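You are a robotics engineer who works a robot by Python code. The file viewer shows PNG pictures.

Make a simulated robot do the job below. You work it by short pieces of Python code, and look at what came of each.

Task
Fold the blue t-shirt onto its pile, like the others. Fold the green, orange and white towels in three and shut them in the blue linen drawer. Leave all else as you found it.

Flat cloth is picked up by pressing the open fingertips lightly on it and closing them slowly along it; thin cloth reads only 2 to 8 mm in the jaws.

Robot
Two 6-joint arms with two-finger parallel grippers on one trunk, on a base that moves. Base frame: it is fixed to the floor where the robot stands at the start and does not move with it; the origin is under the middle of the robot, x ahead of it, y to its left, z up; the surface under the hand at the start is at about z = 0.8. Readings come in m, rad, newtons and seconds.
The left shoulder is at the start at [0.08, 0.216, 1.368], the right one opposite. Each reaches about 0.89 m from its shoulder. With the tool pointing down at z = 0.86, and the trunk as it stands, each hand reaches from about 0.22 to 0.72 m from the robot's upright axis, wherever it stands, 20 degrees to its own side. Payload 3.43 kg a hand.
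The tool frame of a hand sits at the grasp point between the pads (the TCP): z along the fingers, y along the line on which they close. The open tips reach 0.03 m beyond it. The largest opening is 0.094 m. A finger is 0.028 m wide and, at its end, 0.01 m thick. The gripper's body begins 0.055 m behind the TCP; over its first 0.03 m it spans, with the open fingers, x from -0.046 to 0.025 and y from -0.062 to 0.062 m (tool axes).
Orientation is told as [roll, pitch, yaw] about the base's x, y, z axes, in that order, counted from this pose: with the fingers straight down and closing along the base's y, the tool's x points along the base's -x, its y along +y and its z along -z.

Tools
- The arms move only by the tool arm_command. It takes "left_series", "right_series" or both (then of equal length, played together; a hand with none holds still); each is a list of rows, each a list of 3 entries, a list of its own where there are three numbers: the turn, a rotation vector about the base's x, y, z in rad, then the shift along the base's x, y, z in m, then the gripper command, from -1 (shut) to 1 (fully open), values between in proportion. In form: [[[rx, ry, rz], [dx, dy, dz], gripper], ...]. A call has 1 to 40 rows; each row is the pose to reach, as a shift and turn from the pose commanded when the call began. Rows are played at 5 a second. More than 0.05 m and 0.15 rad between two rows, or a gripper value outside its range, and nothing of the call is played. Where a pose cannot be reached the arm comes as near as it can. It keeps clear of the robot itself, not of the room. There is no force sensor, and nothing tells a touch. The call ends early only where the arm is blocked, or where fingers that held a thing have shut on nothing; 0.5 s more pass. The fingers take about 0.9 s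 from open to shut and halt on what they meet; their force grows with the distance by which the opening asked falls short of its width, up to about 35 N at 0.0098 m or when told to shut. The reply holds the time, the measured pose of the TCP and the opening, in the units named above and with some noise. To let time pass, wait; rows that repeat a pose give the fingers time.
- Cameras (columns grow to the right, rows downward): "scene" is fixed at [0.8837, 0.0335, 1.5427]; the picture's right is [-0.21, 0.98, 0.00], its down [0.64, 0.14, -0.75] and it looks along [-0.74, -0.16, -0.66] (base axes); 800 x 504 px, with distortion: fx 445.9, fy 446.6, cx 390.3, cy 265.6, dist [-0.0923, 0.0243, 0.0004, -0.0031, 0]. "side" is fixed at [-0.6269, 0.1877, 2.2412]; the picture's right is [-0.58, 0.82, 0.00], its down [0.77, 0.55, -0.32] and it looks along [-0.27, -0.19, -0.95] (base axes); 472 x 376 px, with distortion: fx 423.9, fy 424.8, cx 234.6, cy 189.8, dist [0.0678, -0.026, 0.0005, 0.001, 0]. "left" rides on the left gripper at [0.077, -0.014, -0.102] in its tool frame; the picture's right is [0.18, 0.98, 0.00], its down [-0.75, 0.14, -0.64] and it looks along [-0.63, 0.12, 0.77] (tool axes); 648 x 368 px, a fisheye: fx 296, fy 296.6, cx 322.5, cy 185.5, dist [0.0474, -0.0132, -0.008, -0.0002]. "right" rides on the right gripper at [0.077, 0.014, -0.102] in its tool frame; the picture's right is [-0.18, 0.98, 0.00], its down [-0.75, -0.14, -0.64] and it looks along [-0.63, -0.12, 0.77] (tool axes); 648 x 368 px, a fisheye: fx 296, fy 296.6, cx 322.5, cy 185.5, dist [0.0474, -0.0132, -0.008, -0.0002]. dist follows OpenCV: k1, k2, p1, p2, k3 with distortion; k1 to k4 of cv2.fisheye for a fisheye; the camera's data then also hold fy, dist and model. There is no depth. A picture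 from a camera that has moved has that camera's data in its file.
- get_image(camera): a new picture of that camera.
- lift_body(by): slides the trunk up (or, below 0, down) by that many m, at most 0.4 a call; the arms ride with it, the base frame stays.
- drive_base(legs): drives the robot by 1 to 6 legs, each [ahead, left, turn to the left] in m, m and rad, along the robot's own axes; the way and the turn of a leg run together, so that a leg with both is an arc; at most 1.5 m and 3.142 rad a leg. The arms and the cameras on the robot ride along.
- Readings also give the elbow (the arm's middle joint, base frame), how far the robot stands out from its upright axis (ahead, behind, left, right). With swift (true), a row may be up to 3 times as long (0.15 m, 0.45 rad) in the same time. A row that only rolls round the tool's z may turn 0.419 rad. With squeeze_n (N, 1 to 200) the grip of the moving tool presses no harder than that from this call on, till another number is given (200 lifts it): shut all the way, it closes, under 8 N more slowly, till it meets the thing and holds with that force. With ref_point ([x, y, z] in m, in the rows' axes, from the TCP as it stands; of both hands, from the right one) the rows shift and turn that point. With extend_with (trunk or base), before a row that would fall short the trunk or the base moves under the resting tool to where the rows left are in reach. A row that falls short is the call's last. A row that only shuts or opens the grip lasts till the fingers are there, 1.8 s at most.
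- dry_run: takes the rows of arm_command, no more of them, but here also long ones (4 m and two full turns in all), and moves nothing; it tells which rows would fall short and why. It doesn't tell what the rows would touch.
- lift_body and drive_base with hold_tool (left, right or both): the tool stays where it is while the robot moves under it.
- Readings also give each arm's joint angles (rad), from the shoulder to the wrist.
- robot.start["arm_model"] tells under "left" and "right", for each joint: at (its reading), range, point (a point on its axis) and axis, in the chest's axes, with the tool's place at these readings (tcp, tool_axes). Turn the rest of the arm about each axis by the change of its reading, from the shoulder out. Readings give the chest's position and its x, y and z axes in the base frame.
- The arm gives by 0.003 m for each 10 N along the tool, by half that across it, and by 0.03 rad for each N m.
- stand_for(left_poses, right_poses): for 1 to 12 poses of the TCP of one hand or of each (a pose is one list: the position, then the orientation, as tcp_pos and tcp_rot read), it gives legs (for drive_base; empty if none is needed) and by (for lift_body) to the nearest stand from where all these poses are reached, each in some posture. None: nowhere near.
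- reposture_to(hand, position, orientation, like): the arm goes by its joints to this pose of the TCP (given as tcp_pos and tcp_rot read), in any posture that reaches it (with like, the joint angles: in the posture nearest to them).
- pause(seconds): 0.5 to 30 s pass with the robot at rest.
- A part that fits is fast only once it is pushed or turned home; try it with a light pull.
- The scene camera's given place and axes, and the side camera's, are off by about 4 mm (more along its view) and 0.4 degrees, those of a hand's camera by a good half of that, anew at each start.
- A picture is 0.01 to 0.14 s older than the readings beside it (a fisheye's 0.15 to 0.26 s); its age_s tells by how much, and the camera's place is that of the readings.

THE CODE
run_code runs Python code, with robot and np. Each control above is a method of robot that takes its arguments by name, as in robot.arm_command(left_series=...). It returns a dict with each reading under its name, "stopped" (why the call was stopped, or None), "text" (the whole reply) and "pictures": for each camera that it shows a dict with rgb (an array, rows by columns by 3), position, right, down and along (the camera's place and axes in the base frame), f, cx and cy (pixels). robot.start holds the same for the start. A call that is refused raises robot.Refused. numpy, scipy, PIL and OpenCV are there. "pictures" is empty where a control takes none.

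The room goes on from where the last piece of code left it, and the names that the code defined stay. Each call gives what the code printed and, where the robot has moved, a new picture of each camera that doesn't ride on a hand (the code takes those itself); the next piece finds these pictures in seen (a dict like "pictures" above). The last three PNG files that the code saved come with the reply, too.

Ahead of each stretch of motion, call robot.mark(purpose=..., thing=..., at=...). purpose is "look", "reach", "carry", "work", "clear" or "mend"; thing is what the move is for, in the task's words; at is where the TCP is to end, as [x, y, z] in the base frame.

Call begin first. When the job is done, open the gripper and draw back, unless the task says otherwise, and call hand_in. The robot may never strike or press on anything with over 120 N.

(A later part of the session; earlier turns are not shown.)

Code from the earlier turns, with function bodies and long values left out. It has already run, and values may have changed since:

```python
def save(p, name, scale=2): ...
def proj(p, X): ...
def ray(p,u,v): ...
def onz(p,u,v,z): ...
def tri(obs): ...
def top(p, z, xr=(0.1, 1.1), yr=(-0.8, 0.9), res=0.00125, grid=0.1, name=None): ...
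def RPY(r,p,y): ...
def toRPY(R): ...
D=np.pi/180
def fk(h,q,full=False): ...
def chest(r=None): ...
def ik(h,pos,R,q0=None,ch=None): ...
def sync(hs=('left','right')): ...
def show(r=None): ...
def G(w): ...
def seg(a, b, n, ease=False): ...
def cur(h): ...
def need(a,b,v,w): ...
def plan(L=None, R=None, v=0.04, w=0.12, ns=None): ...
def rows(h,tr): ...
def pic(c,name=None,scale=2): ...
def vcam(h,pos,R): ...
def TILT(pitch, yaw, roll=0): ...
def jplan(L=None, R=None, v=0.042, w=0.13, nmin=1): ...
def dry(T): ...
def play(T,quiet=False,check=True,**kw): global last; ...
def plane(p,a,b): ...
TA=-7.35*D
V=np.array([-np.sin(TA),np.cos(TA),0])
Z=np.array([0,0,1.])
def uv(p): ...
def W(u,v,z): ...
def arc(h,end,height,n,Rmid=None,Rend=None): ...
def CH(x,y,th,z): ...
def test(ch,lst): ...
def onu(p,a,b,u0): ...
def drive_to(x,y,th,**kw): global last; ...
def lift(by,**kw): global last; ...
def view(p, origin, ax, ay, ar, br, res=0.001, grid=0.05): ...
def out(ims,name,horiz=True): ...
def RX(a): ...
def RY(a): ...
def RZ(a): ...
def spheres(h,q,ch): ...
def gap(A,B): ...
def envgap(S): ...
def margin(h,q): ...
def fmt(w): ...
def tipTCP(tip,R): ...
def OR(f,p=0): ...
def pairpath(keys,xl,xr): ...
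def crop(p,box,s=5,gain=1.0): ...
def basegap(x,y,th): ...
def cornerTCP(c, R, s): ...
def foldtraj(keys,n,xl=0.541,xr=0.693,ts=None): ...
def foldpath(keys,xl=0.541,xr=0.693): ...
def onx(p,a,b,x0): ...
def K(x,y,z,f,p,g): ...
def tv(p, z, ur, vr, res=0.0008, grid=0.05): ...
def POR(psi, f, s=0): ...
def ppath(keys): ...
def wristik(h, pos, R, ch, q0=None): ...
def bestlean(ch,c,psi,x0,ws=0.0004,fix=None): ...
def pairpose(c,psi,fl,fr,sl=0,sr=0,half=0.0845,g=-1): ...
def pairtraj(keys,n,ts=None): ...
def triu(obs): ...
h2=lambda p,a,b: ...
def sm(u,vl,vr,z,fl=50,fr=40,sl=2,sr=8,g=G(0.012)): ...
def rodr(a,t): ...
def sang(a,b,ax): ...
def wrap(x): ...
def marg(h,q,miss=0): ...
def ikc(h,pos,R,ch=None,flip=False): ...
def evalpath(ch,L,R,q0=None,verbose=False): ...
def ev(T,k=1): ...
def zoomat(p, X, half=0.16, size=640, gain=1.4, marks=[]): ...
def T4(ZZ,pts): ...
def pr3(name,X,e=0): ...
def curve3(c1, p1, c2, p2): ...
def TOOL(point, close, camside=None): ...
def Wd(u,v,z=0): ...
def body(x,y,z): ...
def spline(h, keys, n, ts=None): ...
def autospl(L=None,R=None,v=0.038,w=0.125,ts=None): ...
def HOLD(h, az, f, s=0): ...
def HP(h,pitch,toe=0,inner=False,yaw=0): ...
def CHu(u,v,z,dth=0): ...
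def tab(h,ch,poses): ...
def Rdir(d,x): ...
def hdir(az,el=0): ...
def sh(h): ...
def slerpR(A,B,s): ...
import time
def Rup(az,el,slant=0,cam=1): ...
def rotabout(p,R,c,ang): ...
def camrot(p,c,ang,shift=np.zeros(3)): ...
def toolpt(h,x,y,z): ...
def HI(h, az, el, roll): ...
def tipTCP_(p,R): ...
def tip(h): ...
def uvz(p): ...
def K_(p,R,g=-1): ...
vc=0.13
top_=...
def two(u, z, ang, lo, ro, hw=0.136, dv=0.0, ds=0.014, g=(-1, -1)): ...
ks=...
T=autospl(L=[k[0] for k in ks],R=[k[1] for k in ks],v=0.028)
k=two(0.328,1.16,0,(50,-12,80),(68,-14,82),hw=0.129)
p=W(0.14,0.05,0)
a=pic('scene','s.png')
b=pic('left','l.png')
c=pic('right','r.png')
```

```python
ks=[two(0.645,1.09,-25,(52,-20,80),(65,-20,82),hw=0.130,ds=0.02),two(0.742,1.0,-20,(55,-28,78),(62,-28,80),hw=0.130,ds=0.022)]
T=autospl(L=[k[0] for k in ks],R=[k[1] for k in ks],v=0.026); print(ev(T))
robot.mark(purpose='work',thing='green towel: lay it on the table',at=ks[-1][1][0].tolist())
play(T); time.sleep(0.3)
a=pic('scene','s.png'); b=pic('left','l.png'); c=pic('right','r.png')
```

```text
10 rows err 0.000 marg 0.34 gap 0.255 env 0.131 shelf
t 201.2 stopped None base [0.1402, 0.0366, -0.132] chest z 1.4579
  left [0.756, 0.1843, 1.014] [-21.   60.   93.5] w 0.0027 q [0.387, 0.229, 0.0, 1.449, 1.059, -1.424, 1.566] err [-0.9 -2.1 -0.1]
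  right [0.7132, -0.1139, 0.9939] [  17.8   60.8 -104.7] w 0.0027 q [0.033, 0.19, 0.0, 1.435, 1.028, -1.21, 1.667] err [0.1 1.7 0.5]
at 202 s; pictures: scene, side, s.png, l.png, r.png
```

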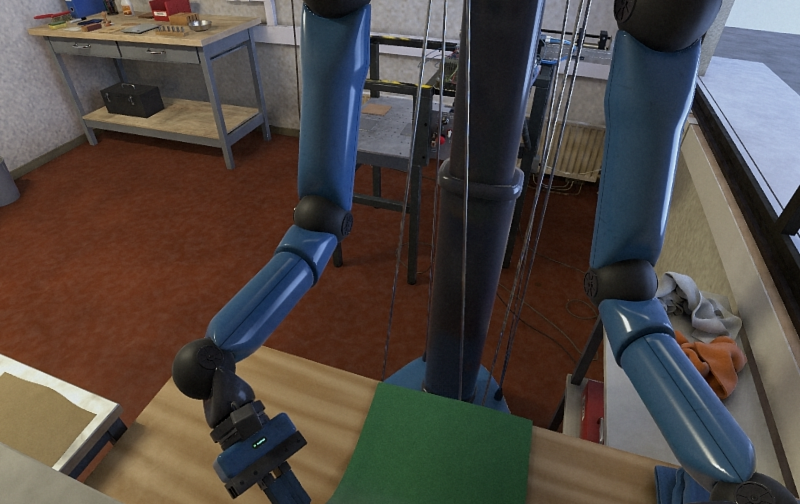

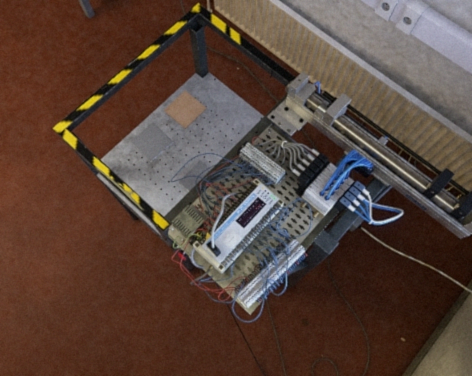

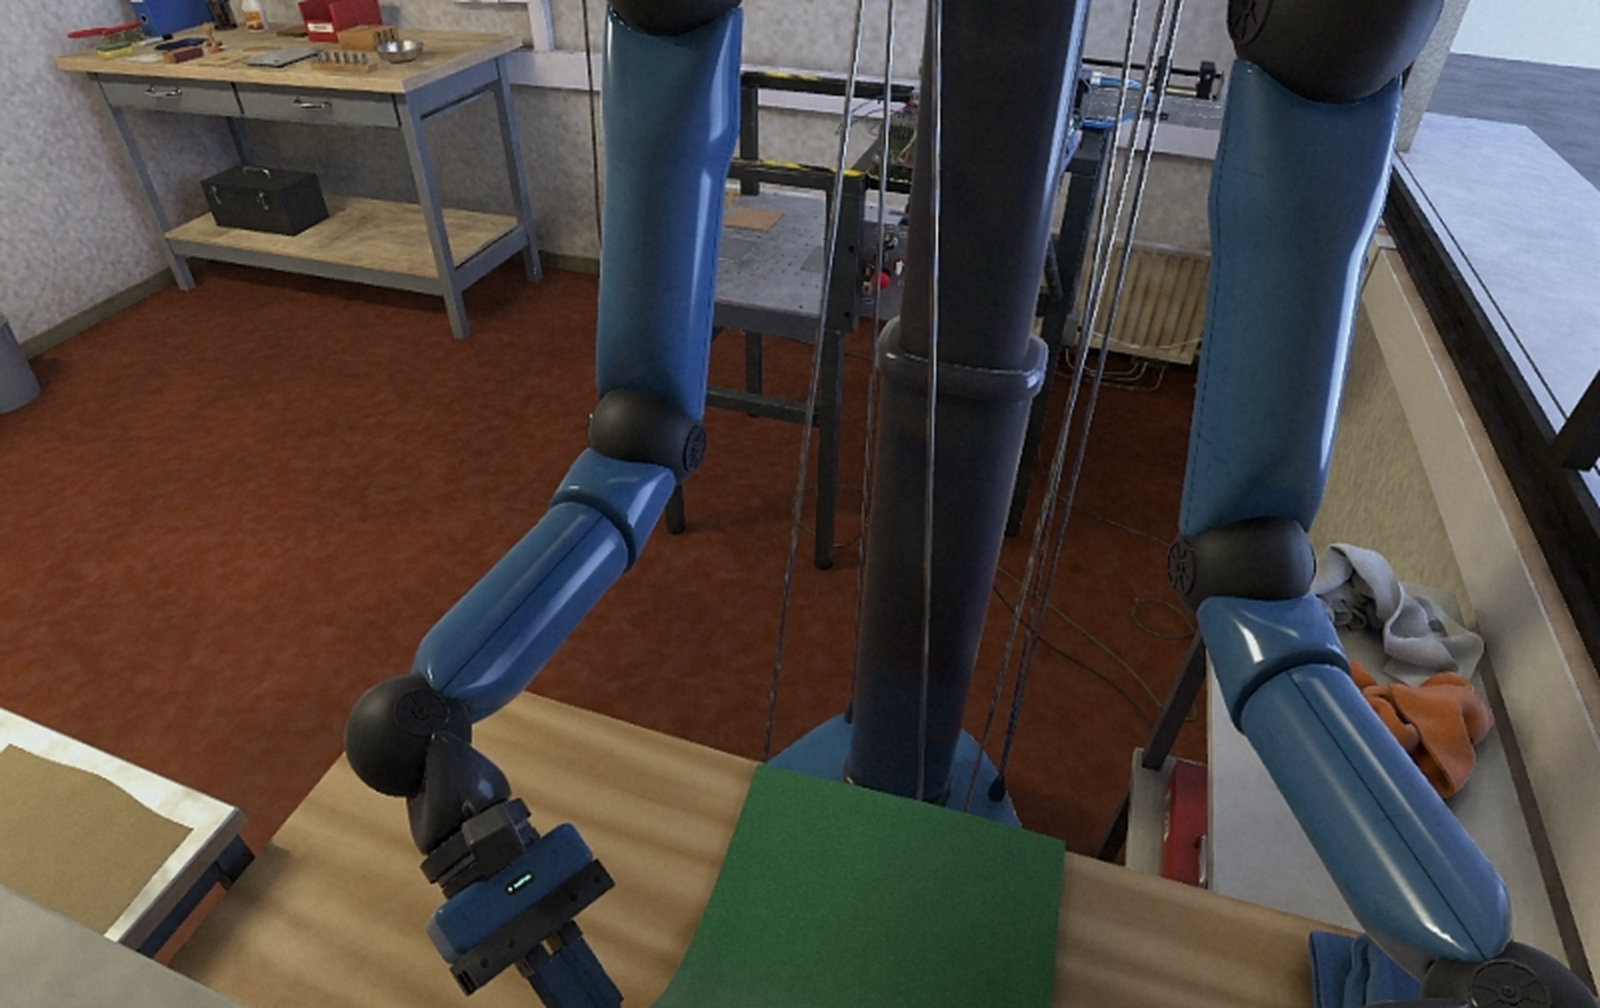

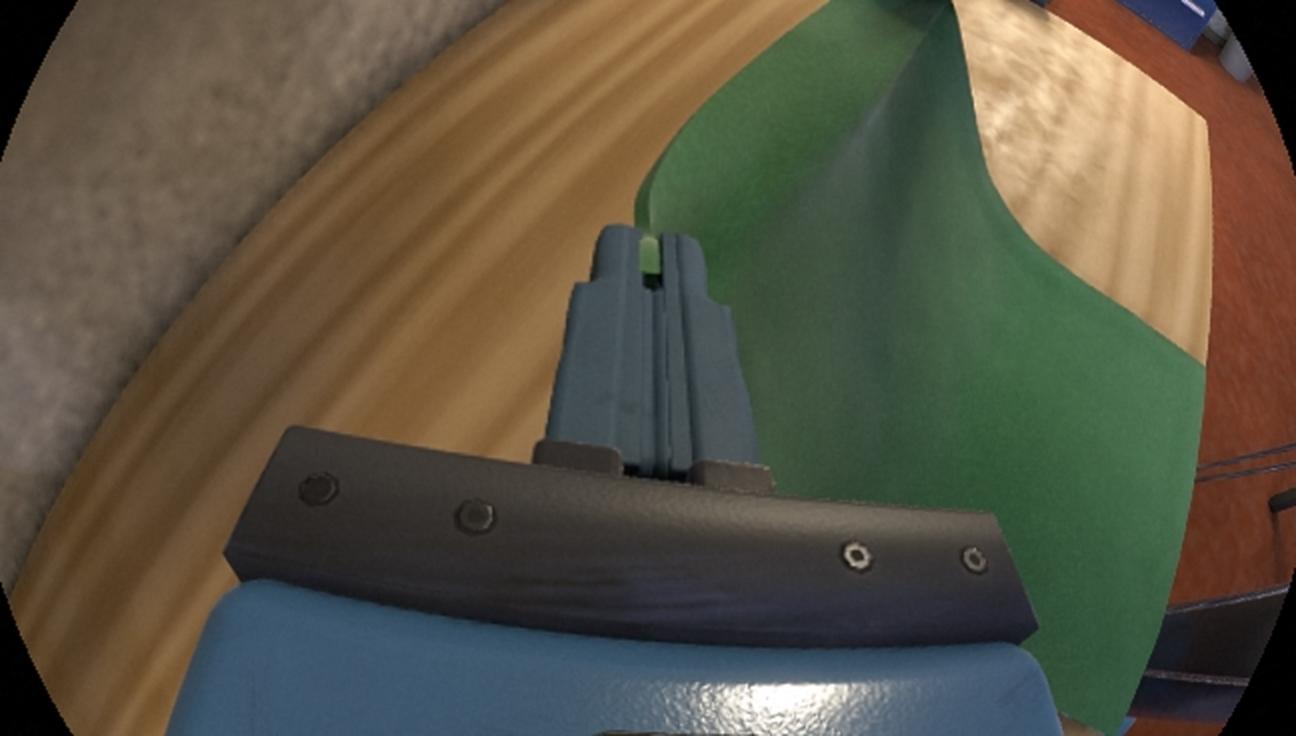

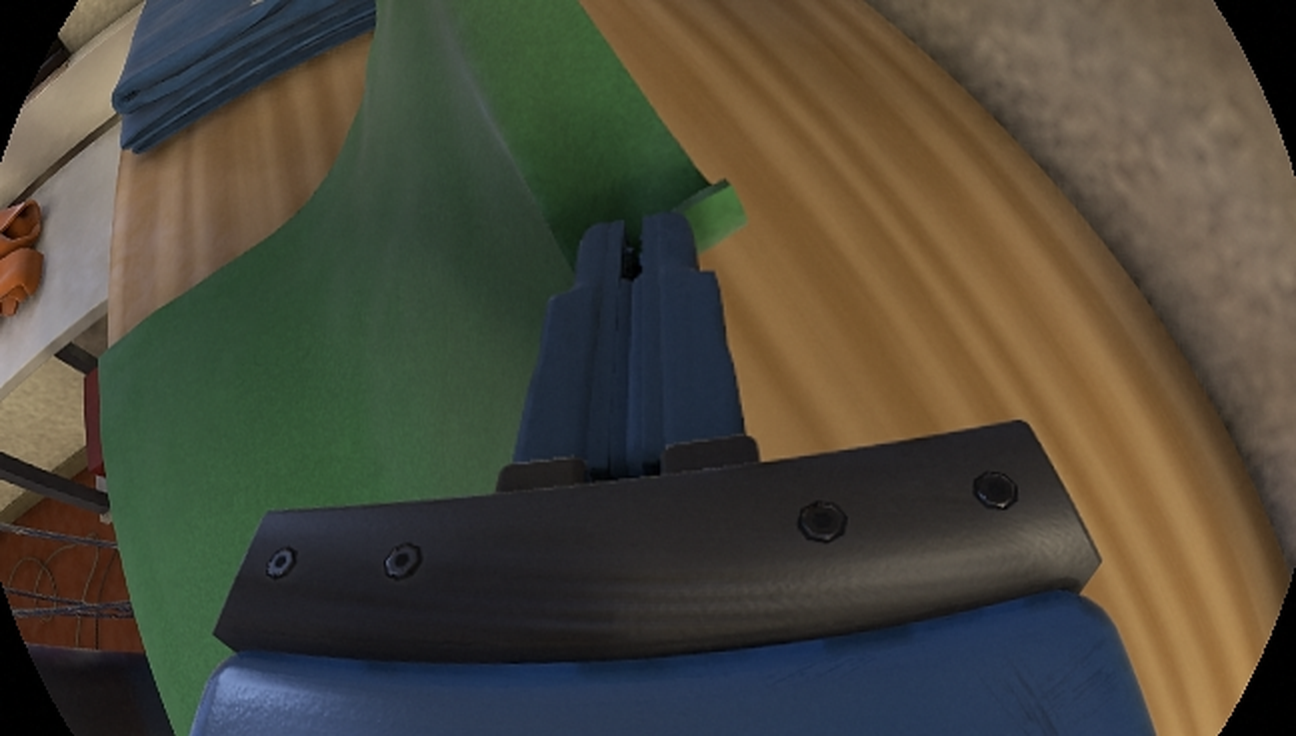

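```python
S29,L29,R29=a,b,c
for px in [(757,765),(1065,841),(722,870),(1055,1000),(900,795)]:
    print(px,uvz(onz(a,px[0]/2,px[1]/2,0.804)))
print(triu([(a,757/2,765/2),(b,1206/2,368/2)]),triu([(a,1065/2,841/2),(c,100/2,359/2)]))
# right long edge as the left camera sees it, taken in the plane v=const
def onv(p,x,y,v0):
    d=ray(p,x,y); o=np.array(p['position']); return o+d*(v0-o@V)/(d@V)
ER=[(1206,368),(1150,333),(1100,303),(1050,262),(1015,220),(990,178),(976,120),(968,70),(956,10)]
for v0 in (-0.025,-0.018):
    P_=np.array([onv(b,x/2,y/2,v0) for x,y in ER]); print(v0,[uvz(p)[[0,2]].tolist() for p in P_],np.linalg.norm(np.diff(P_,axis=0),axis=1).sum())
EL=[(100,359),(150,318),(210,279),(265,240),(305,205),(335,160),(358,105),(370,55),(376,0)]
for v0 in (0.272,0.28):
    P_=np.array([onv(c,x/2,y/2,v0) for x,y in EL]); print(v0,[uvz(p)[[0,2]].tolist() for p in P_],np.linalg.norm(np.diff(P_,axis=0),axis=1).sum())
print(uvz(tip('left')),uvz(tip('right')))
out([tv(a,0.804,(0.33,0.62),(-0.1,0.35),res=0.0005)],'c.png')
```

```text
(757, 765) [ 0.405 -0.041  0.804]
(1065, 841) [0.392 0.255 0.804]
(722, 870) [ 0.518 -0.032  0.804]
(1055, 1000) [0.538 0.265 0.804]
(900, 795) [0.392 0.099 0.804]
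(array([ 0.4001, -0.0408,  0.8031]), array([ 1. , -1.6, -1.7, -1. ])) (array([0.3862, 0.2541, 0.8037]), array([-0.3, -2.6,  2.3, -1.3]))
-0.025 [[0.409, 0.818], [0.468, 0.808], [0.517, 0.802], [0.571, 0.807], [0.613, 0.823], [0.646, 0.845], [0.675, 0.883], [0.694, 0.915], [0.716, 0.95]] 0.3742700990065996
-0.018 [[0.415, 0.824], [0.473, 0.815], [0.521, 0.808], [0.574, 0.813], [0.615, 0.829], [0.647, 0.851], [0.675, 0.888], [0.694, 0.919], [0.716, 0.954]] 0.36675452046635243
0.272 [[0.364, 0.788], [0.432, 0.793], [0.497, 0.793], [0.554, 0.799], [0.595, 0.81], [0.632, 0.835], [0.664, 0.869], [0.685, 0.9], [0.701, 0.935]] 0.4004905022728248
0.28 [[0.356, 0.78], [0.425, 0.786], [0.492, 0.786], [0.55, 0.792], [0.593, 0.803], [0.631, 0.828], [0.664, 0.863], [0.684, 0.895], [0.701, 0.931]] 0.40983168655251045
[0.742 0.26  1.   ] [0.734 0.    0.979]
at 202 s; pictures: c.png
```

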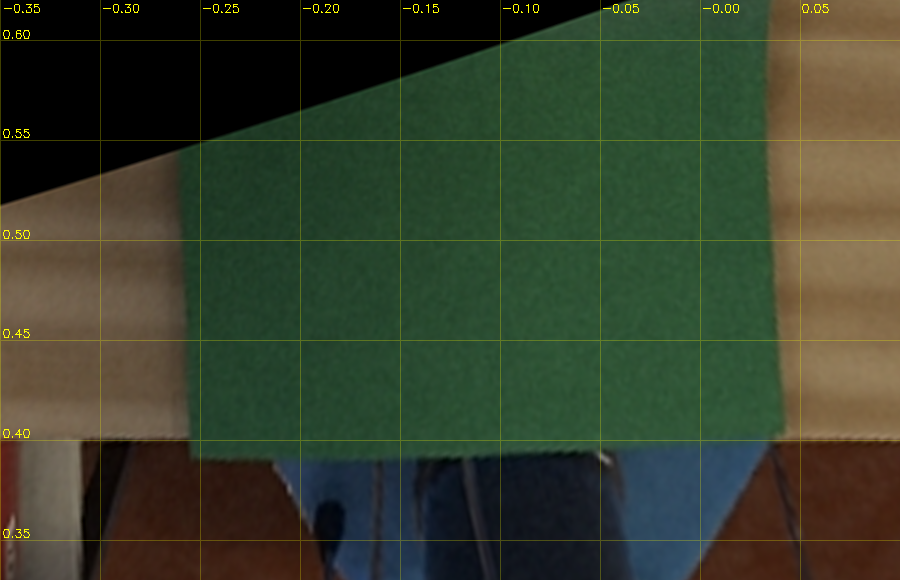

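```python
vc=0.13
ks=[two(0.772,0.992,-15,(56,-30,74),(62,-30,76),hw=0.128,dv=-0.003,ds=0.024),
    two(0.765,0.958,5,(57,-33,66),(62,-33,68),hw=0.127,dv=-0.006,ds=0.024),
    two(0.715,0.925,35,(58,-37,52),(62,-37,54),hw=0.127,dv=-0.009,ds=0.025),
    two(0.65,0.88,65,(58,-41,36),(62,-41,38),hw=0.127,dv=-0.012,ds=0.026),
    two(0.598,0.826,90,(58,-45,20),(62,-45,20),hw=0.128,dv=-0.013,ds=0.027)]
T=autospl(L=[k[0] for k in ks],R=[k[1] for k in ks],v=0.022,w=0.11); print(ev(T))
robot.mark(purpose='work',thing='green towel: fold the first third',at=ks[-1][1][0].tolist())
play(T); time.sleep(0.3)
a=pic('scene','s.png'); b=pic('left','l.png'); c=pic('right','r.png')
```

```text
13 rows err 0.000 marg 0.61 gap 0.245 env 0.050 table
t 205.0 stopped None base [0.1401, 0.0366, -0.132] chest z 1.4579
  left [0.6142, 0.1827, 0.8481] [-43.9  14.8  38.7] w 0.0027 q [0.394, -0.061, 0.0, 1.419, 0.824, -1.312, 0.318] err [-1.4 -3.1  0.9]
  right [0.6055, -0.1049, 0.8472] [ 43.8  14.9 -49. ] w 0.0027 q [-0.03, -0.012, 0.0, 1.365, 0.805, -1.07, 0.557] err [-0.7  3.3 -0. ]
at 205 s; pictures: scene, side, s.png, l.png, r.png
```

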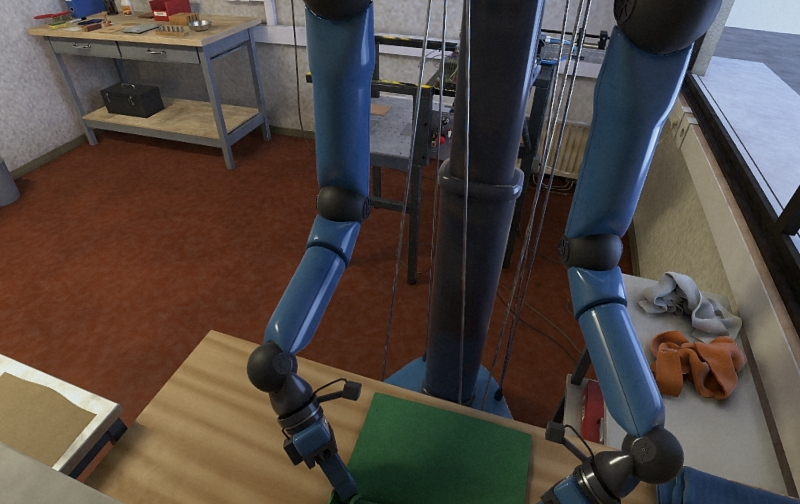

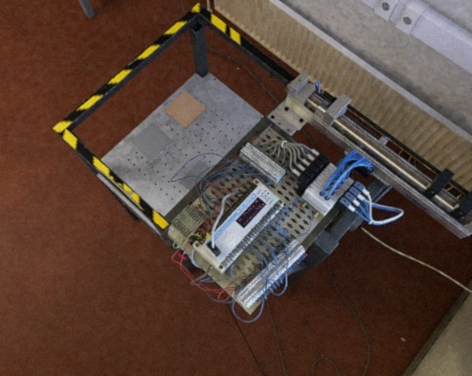

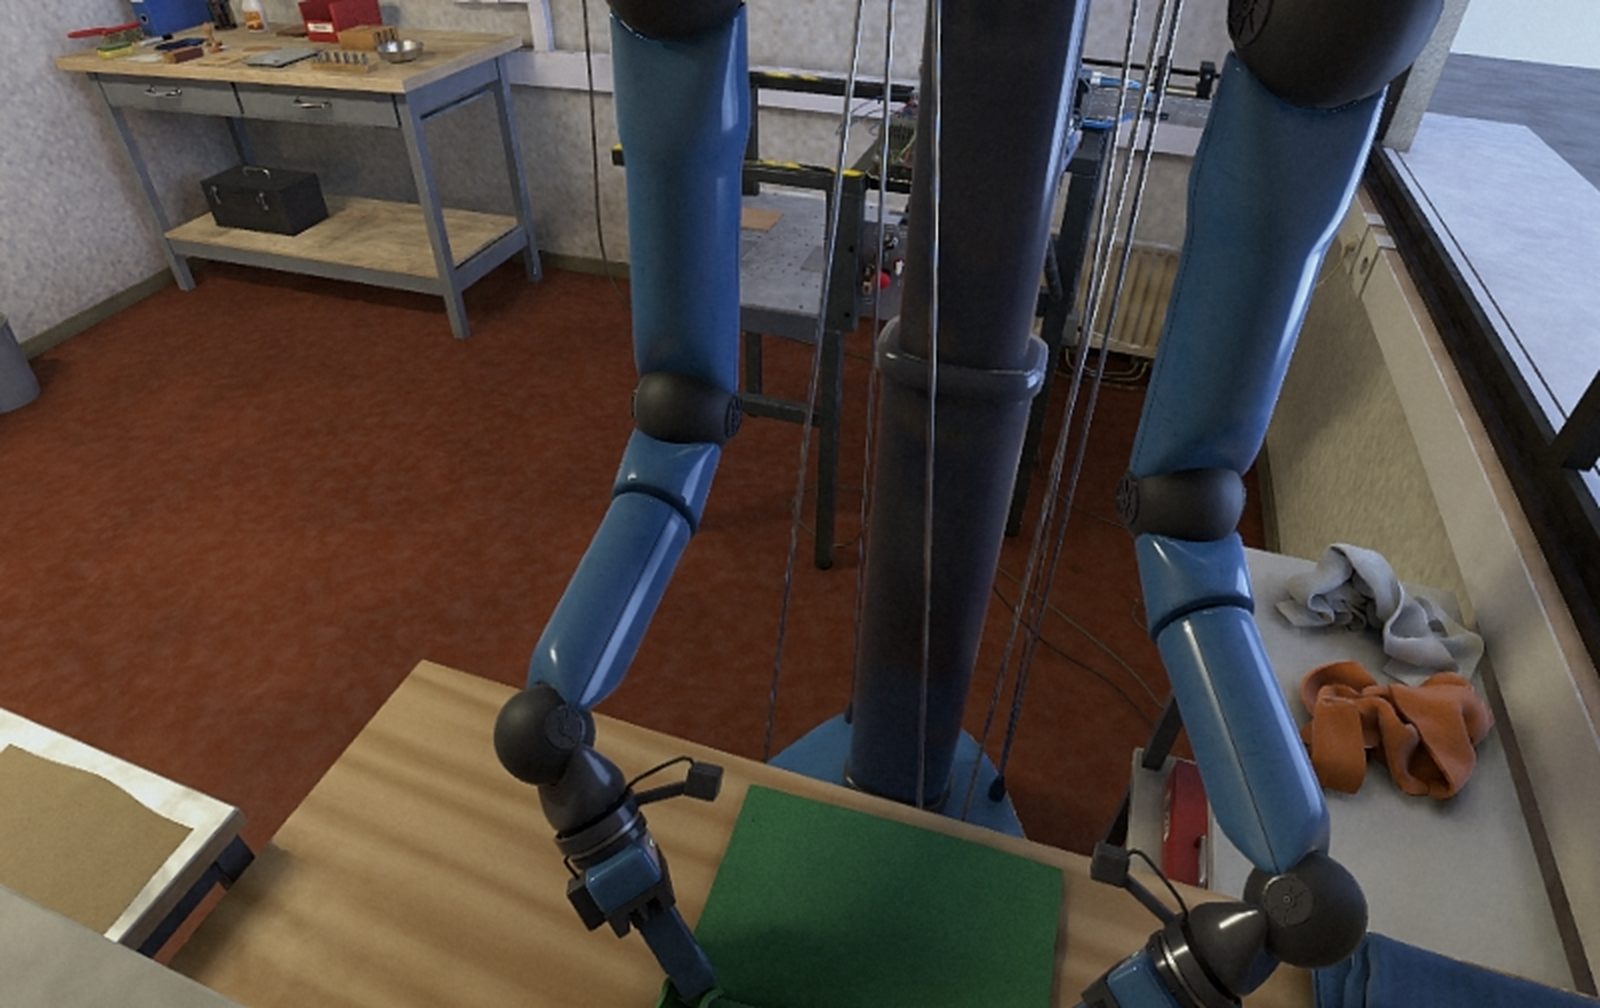

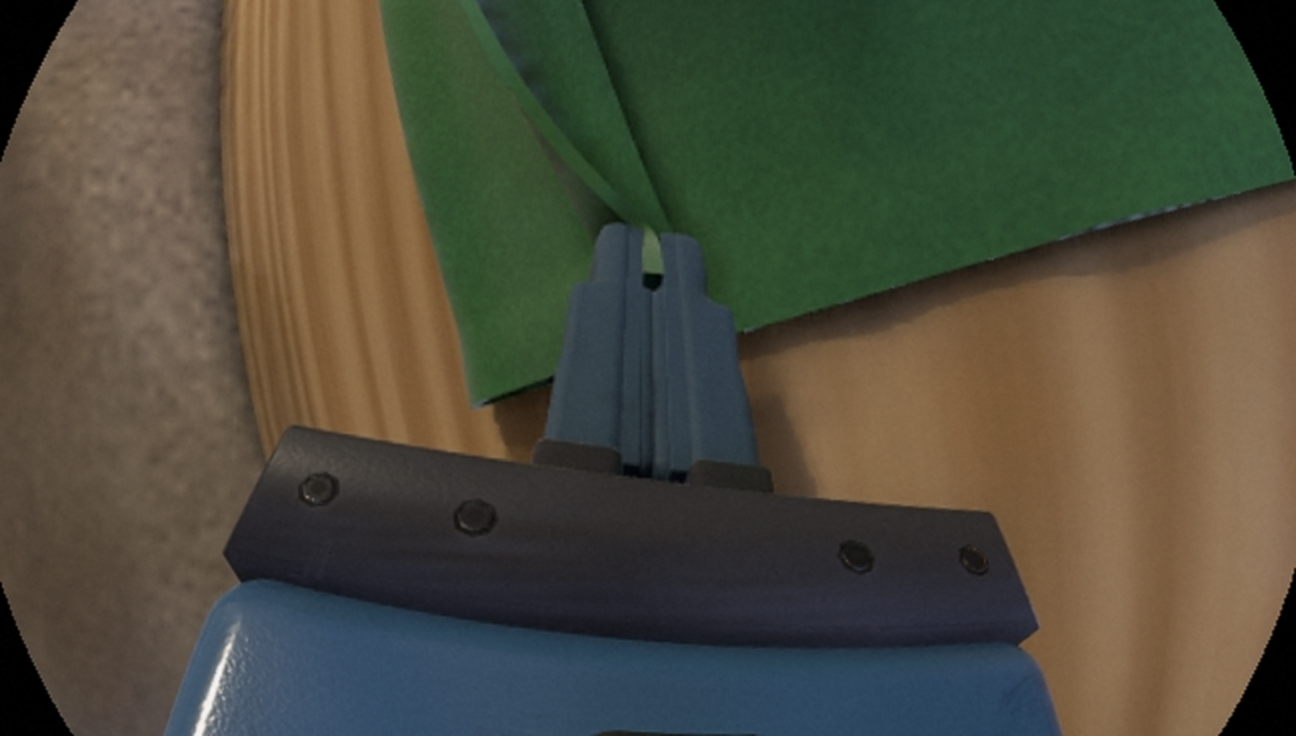

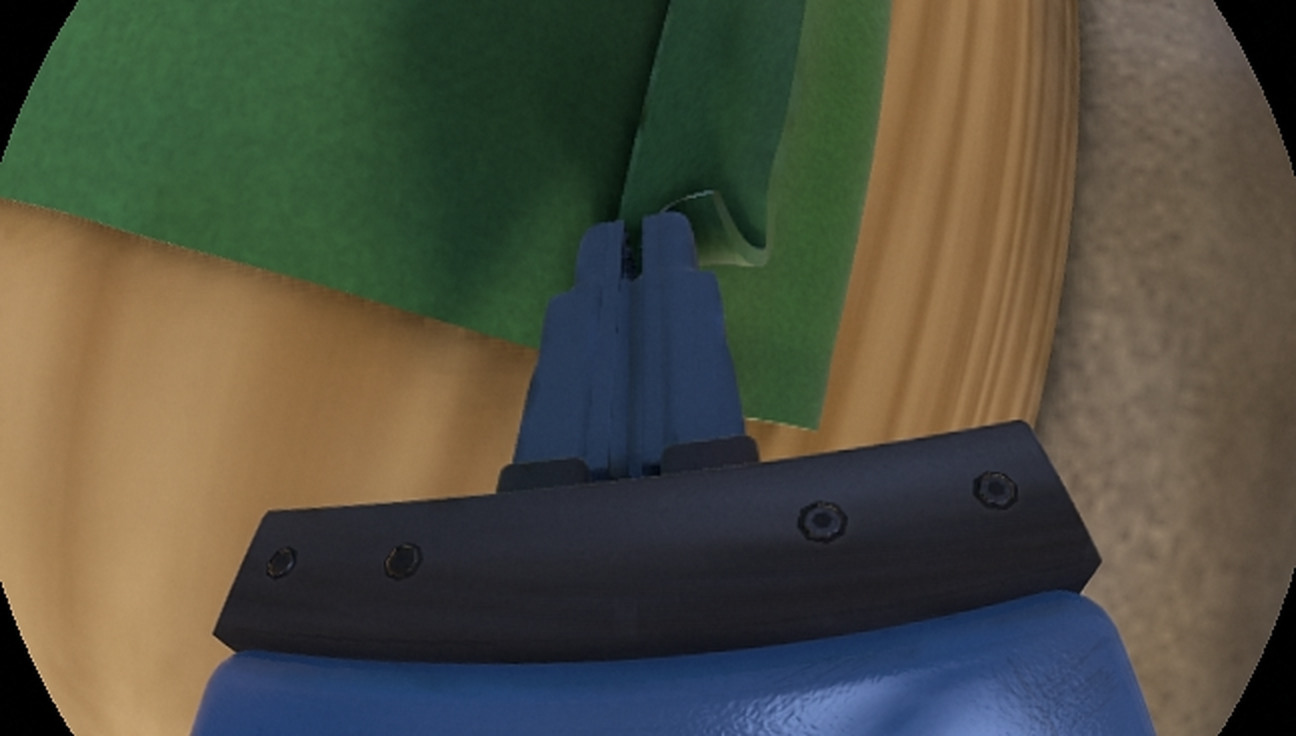

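```python
S30,L30,R30=a,b,c
for px in [(750,784),(1062,868)]:
    print('near',px,uvz(onz(a,px[0]/2,px[1]/2,0.804)))
for px in [(474,405),(430,250),(380,0),(748,331),(1000,255),(1290,182),(665,225),(583,0)]:
    print('L',px,uvz(onz(b,px[0]/2,px[1]/2,0.808)))
for px in [(818,430),(860,220),(892,0),(535,348),(0,198),(622,218),(670,0)]:
    print('R',px,uvz(onz(c,px[0]/2,px[1]/2,0.808)))
out([tv(b,0.808,(0.38,0.8),(-0.1,0.35),res=0.0006),tv(c,0.808,(0.38,0.8),(-0.1,0.35),res=0.0006)],'c.png')
zs=zoomat(a,tip('right'),half=0.08,size=700,gain=2.2); zr=zoomat(c,tip('right'),half=0.06,size=700,gain=2.0)
out([zs['show'],zr['show']],'d.png')
```

```text
near (750, 784) [ 0.427 -0.04   0.804]
near (1062, 868) [0.42  0.256 0.804]
L (474, 405) [0.715 0.264 0.808]
L (430, 250) [0.722 0.194 0.808]
L (380, 0) [0.734 0.05  0.808]
L (748, 331) [0.583 0.263 0.808]
L (1000, 255) [0.515 0.26  0.808]
L (1290, 182) [0.442 0.259 0.808]
L (665, 225) [0.601 0.227 0.808]
L (583, 0) [0.609 0.143 0.808]
R (818, 430) [ 0.746 -0.031  0.808]
R (860, 220) [0.735 0.06  0.808]
R (892, 0) [0.725 0.176 0.808]
R (535, 348) [ 0.608 -0.034  0.808]
R (0, 198) [ 0.472 -0.04   0.808]
R (622, 218) [0.622 0.008 0.808]
R (670, 0) [0.612 0.08  0.808]
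at 205 s; pictures: c.png, d.png
```

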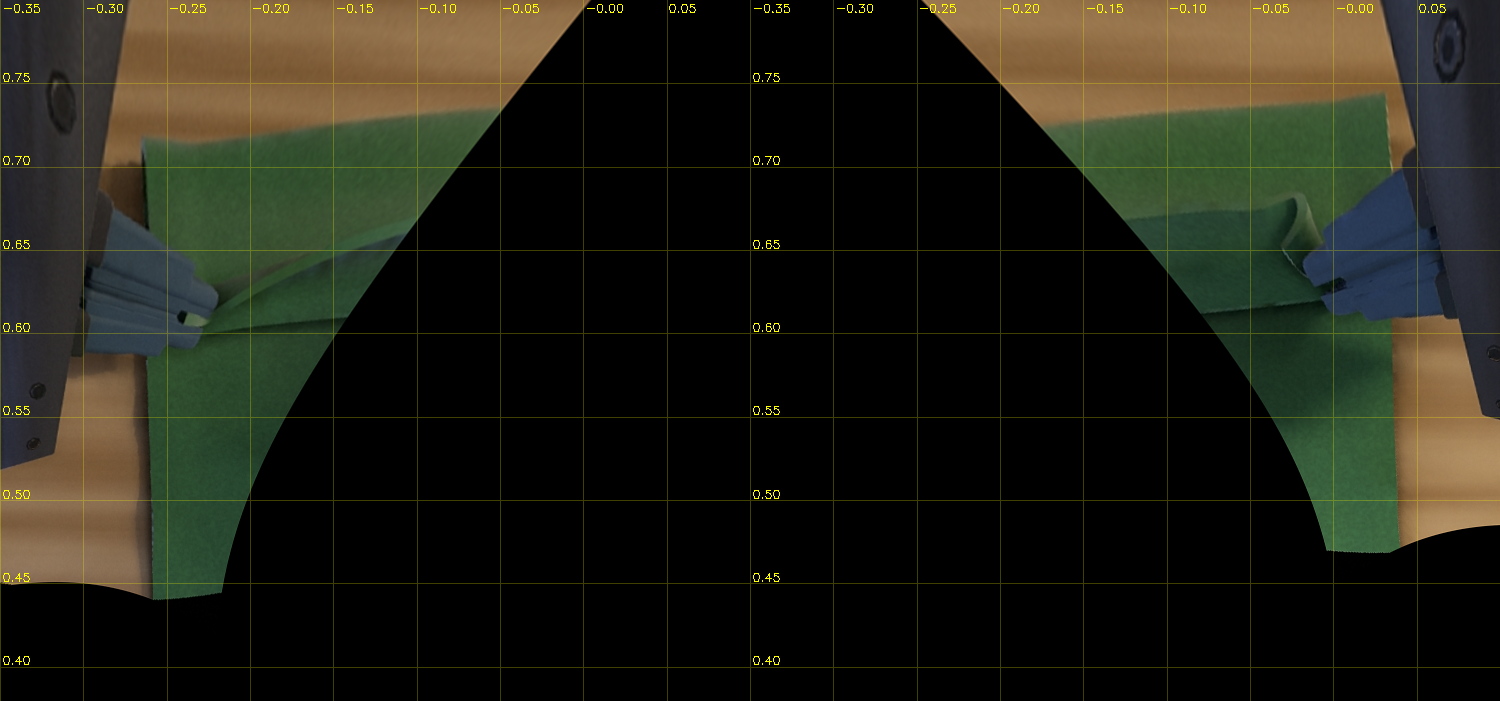

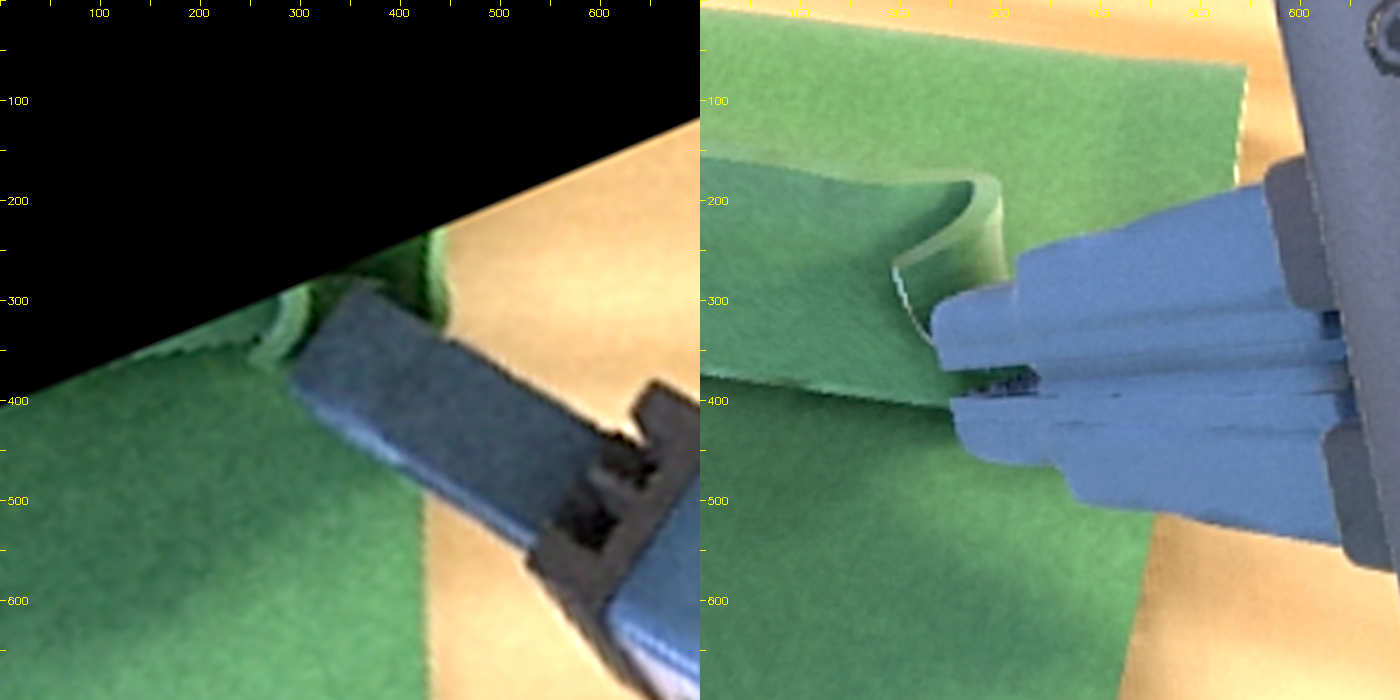

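```python
def off(k,d): return (k[0]+d,k[1],k[2])
k1=two(0.594,0.826,90,(70,-45,14),(72,-45,14),hw=0.126,dv=-0.013,ds=0.026)
k2=two(0.590,0.826,90,(82,-45,8),(82,-45,8),hw=0.125,dv=-0.013,ds=0.025)
g16=G(0.016)
T1=autospl(L=[k1[0],k2[0]],R=[k1[1],k2[1]],w=0.13)
T={}
for i,h in enumerate(('left','right')):
    p,R,_=k2[i]; f=R[:,2]; sg=1 if h=='left' else -1
    T[h]=T1[h]+[(p,R,g16),(p,R,g16),(p-0.008*f,R,g16),(p-0.024*f,R,g16),(p-0.048*f,R,G(0.02))]
    Rv=HP(h,0,0,True); pe=W(0.52,0.108+sg*0.165,0.94); p1=p-0.048*f
    for s_ in (0.2,0.4,0.6,0.8,1.0):
        T[h].append((p1+(pe-p1)*s_+Z*0.012*np.sin(np.pi*s_),slerpR(R,Rv,0.5*s_),G(0.02+0.025*s_)))
print(ev(T))
robot.mark(purpose='clear',thing='green towel',at=T['right'][-1][0].tolist())
play(T); time.sleep(0.3)
a=pic('scene','s.png'); b=pic('left','l.png'); c=pic('right','r.png')
```

```text
15 rows err 0.000 marg 0.29 gap 0.223 env 0.049 table
t 209.3 stopped None base [0.14, 0.0366, -0.132] chest z 1.4579
  left [0.5491, 0.2046, 0.941] [-21.3  10.4  45.4] w 0.0449 q [0.3, -0.216, 0.0, 2.007, 0.408, -1.696, 0.731] err [-1.6  0.4  1. ]
  right [0.5073, -0.1228, 0.9405] [ 21.5  10.3 -59.7] w 0.0452 q [-0.14, -0.236, 0.0, 2.021, 0.333, -1.538, 1.114] err [-1.1  0.3  0.5]
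at 209 s; pictures: scene, side, s.png, l.png, r.png
```

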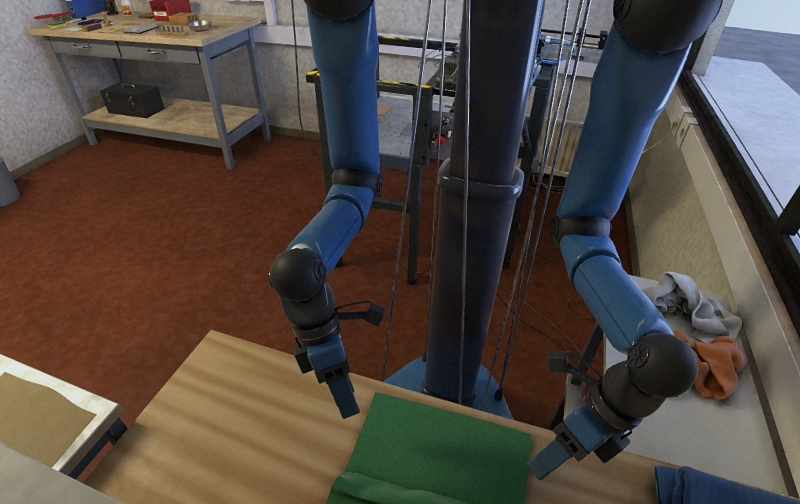

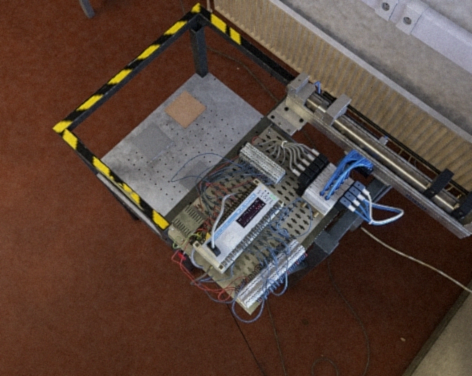

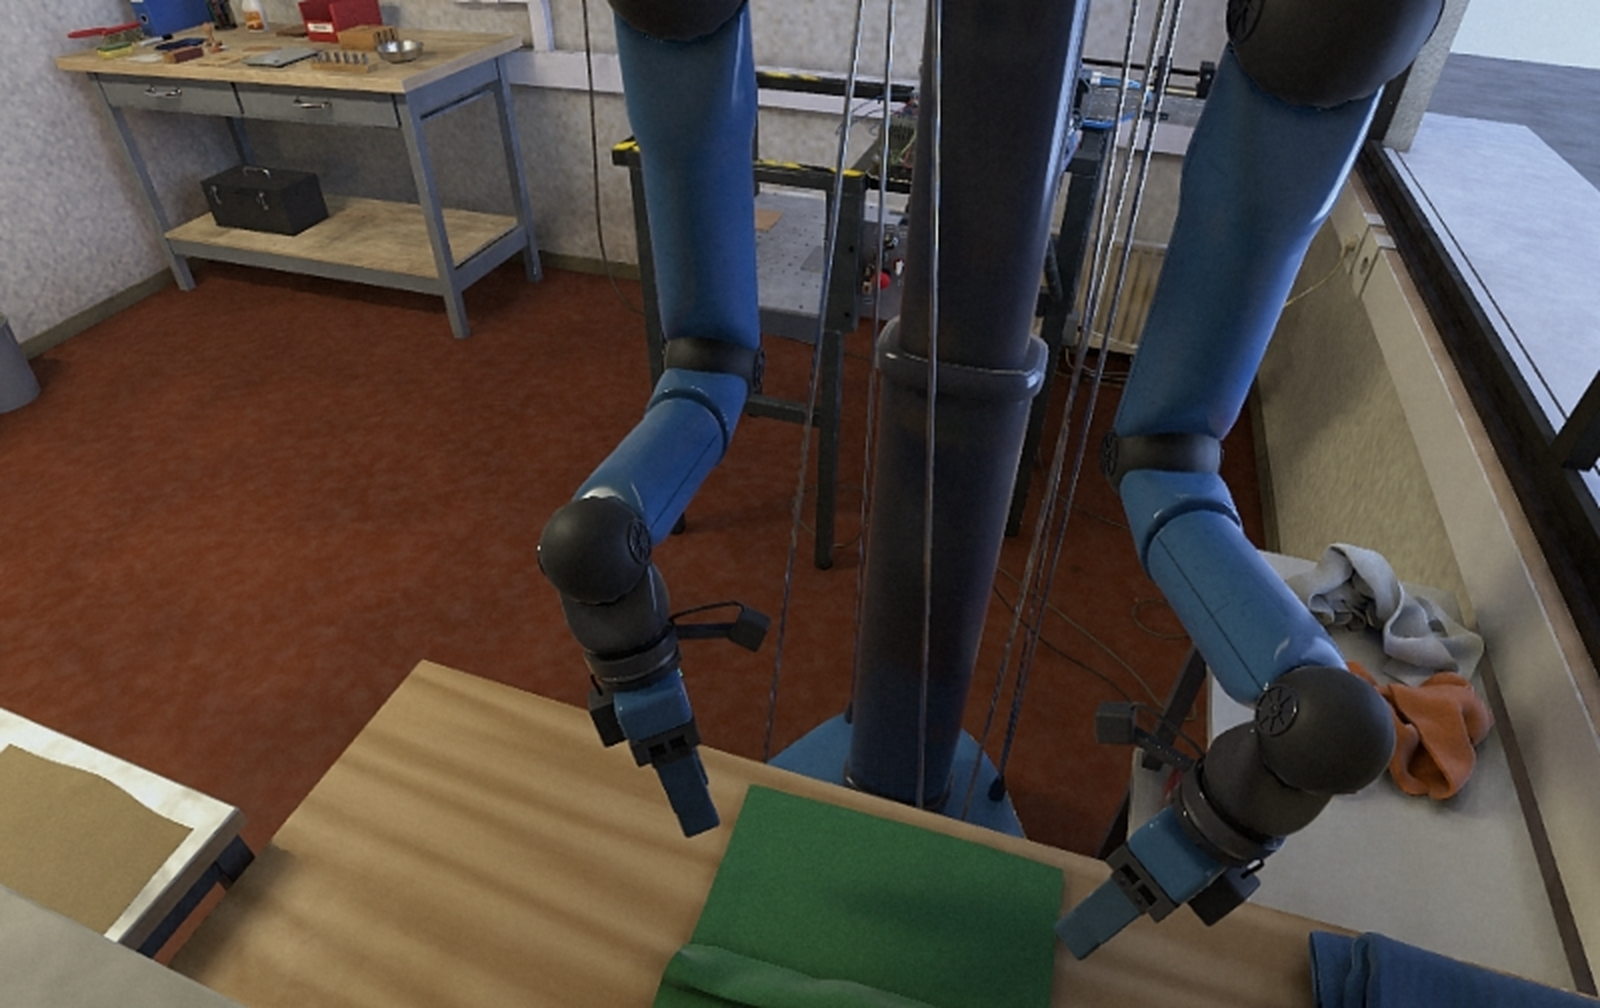

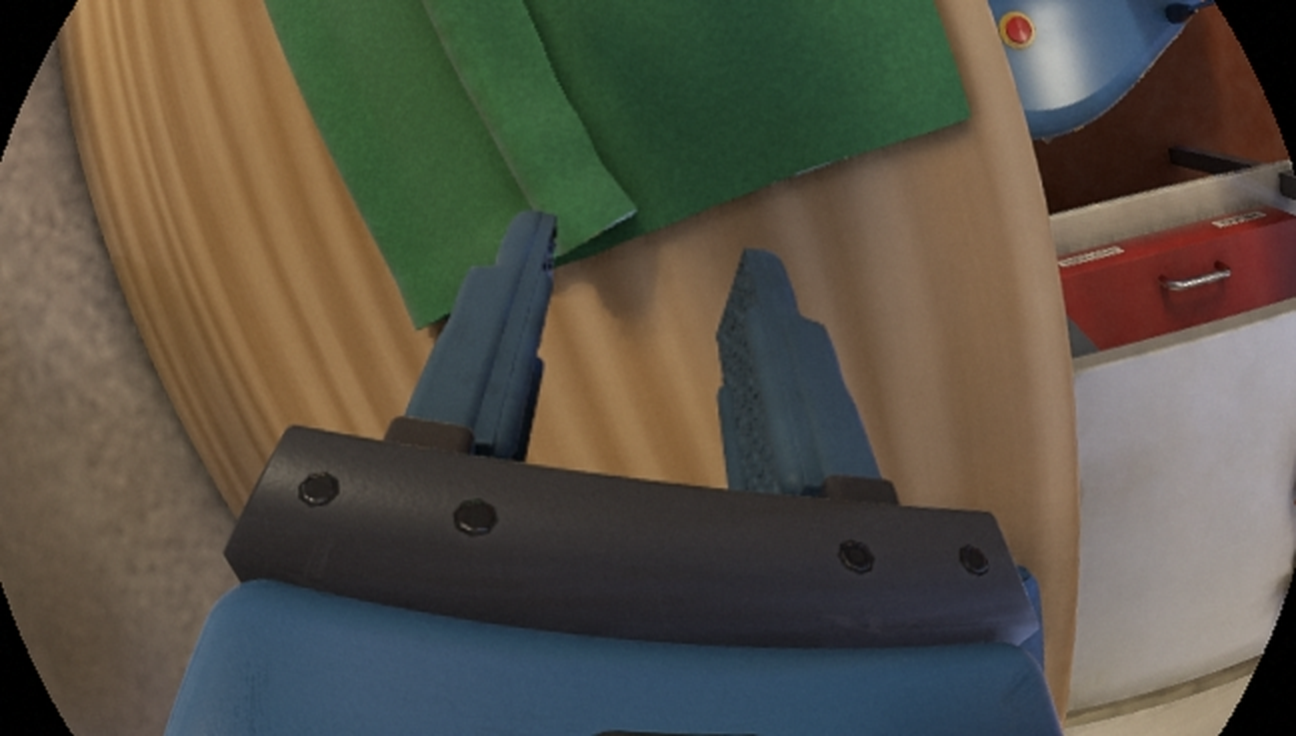

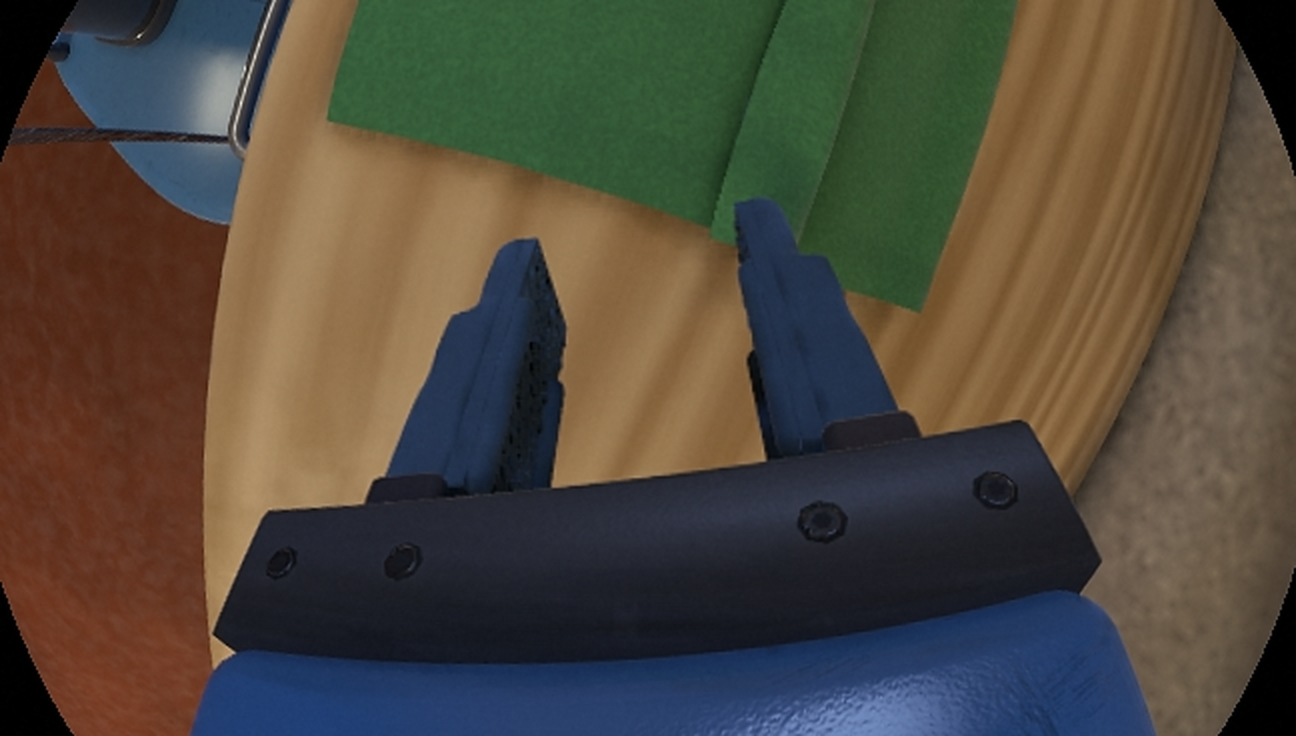

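```python
S31,L31,R31=a,b,c
out([tv(b,0.81,(0.38,0.8),(-0.1,0.35),res=0.0006),tv(c,0.81,(0.38,0.8),(-0.1,0.35),res=0.0006)],'c.png')
zl=zoomat(b,W(0.60,0.24,0.81),half=0.09,size=750,gain=2.2); zr=zoomat(c,W(0.60,-0.01,0.81),half=0.09,size=750,gain=2.2)
out([zl['show'],zr['show']],'d.png')
zs=zoomat(a,W(0.58,0.04,0.81),half=0.13,size=1000,gain=2.4)
out([zs['show'][250:700]],'e.png')
```

```text
at 209 s; pictures: c.png, d.png, e.png
```

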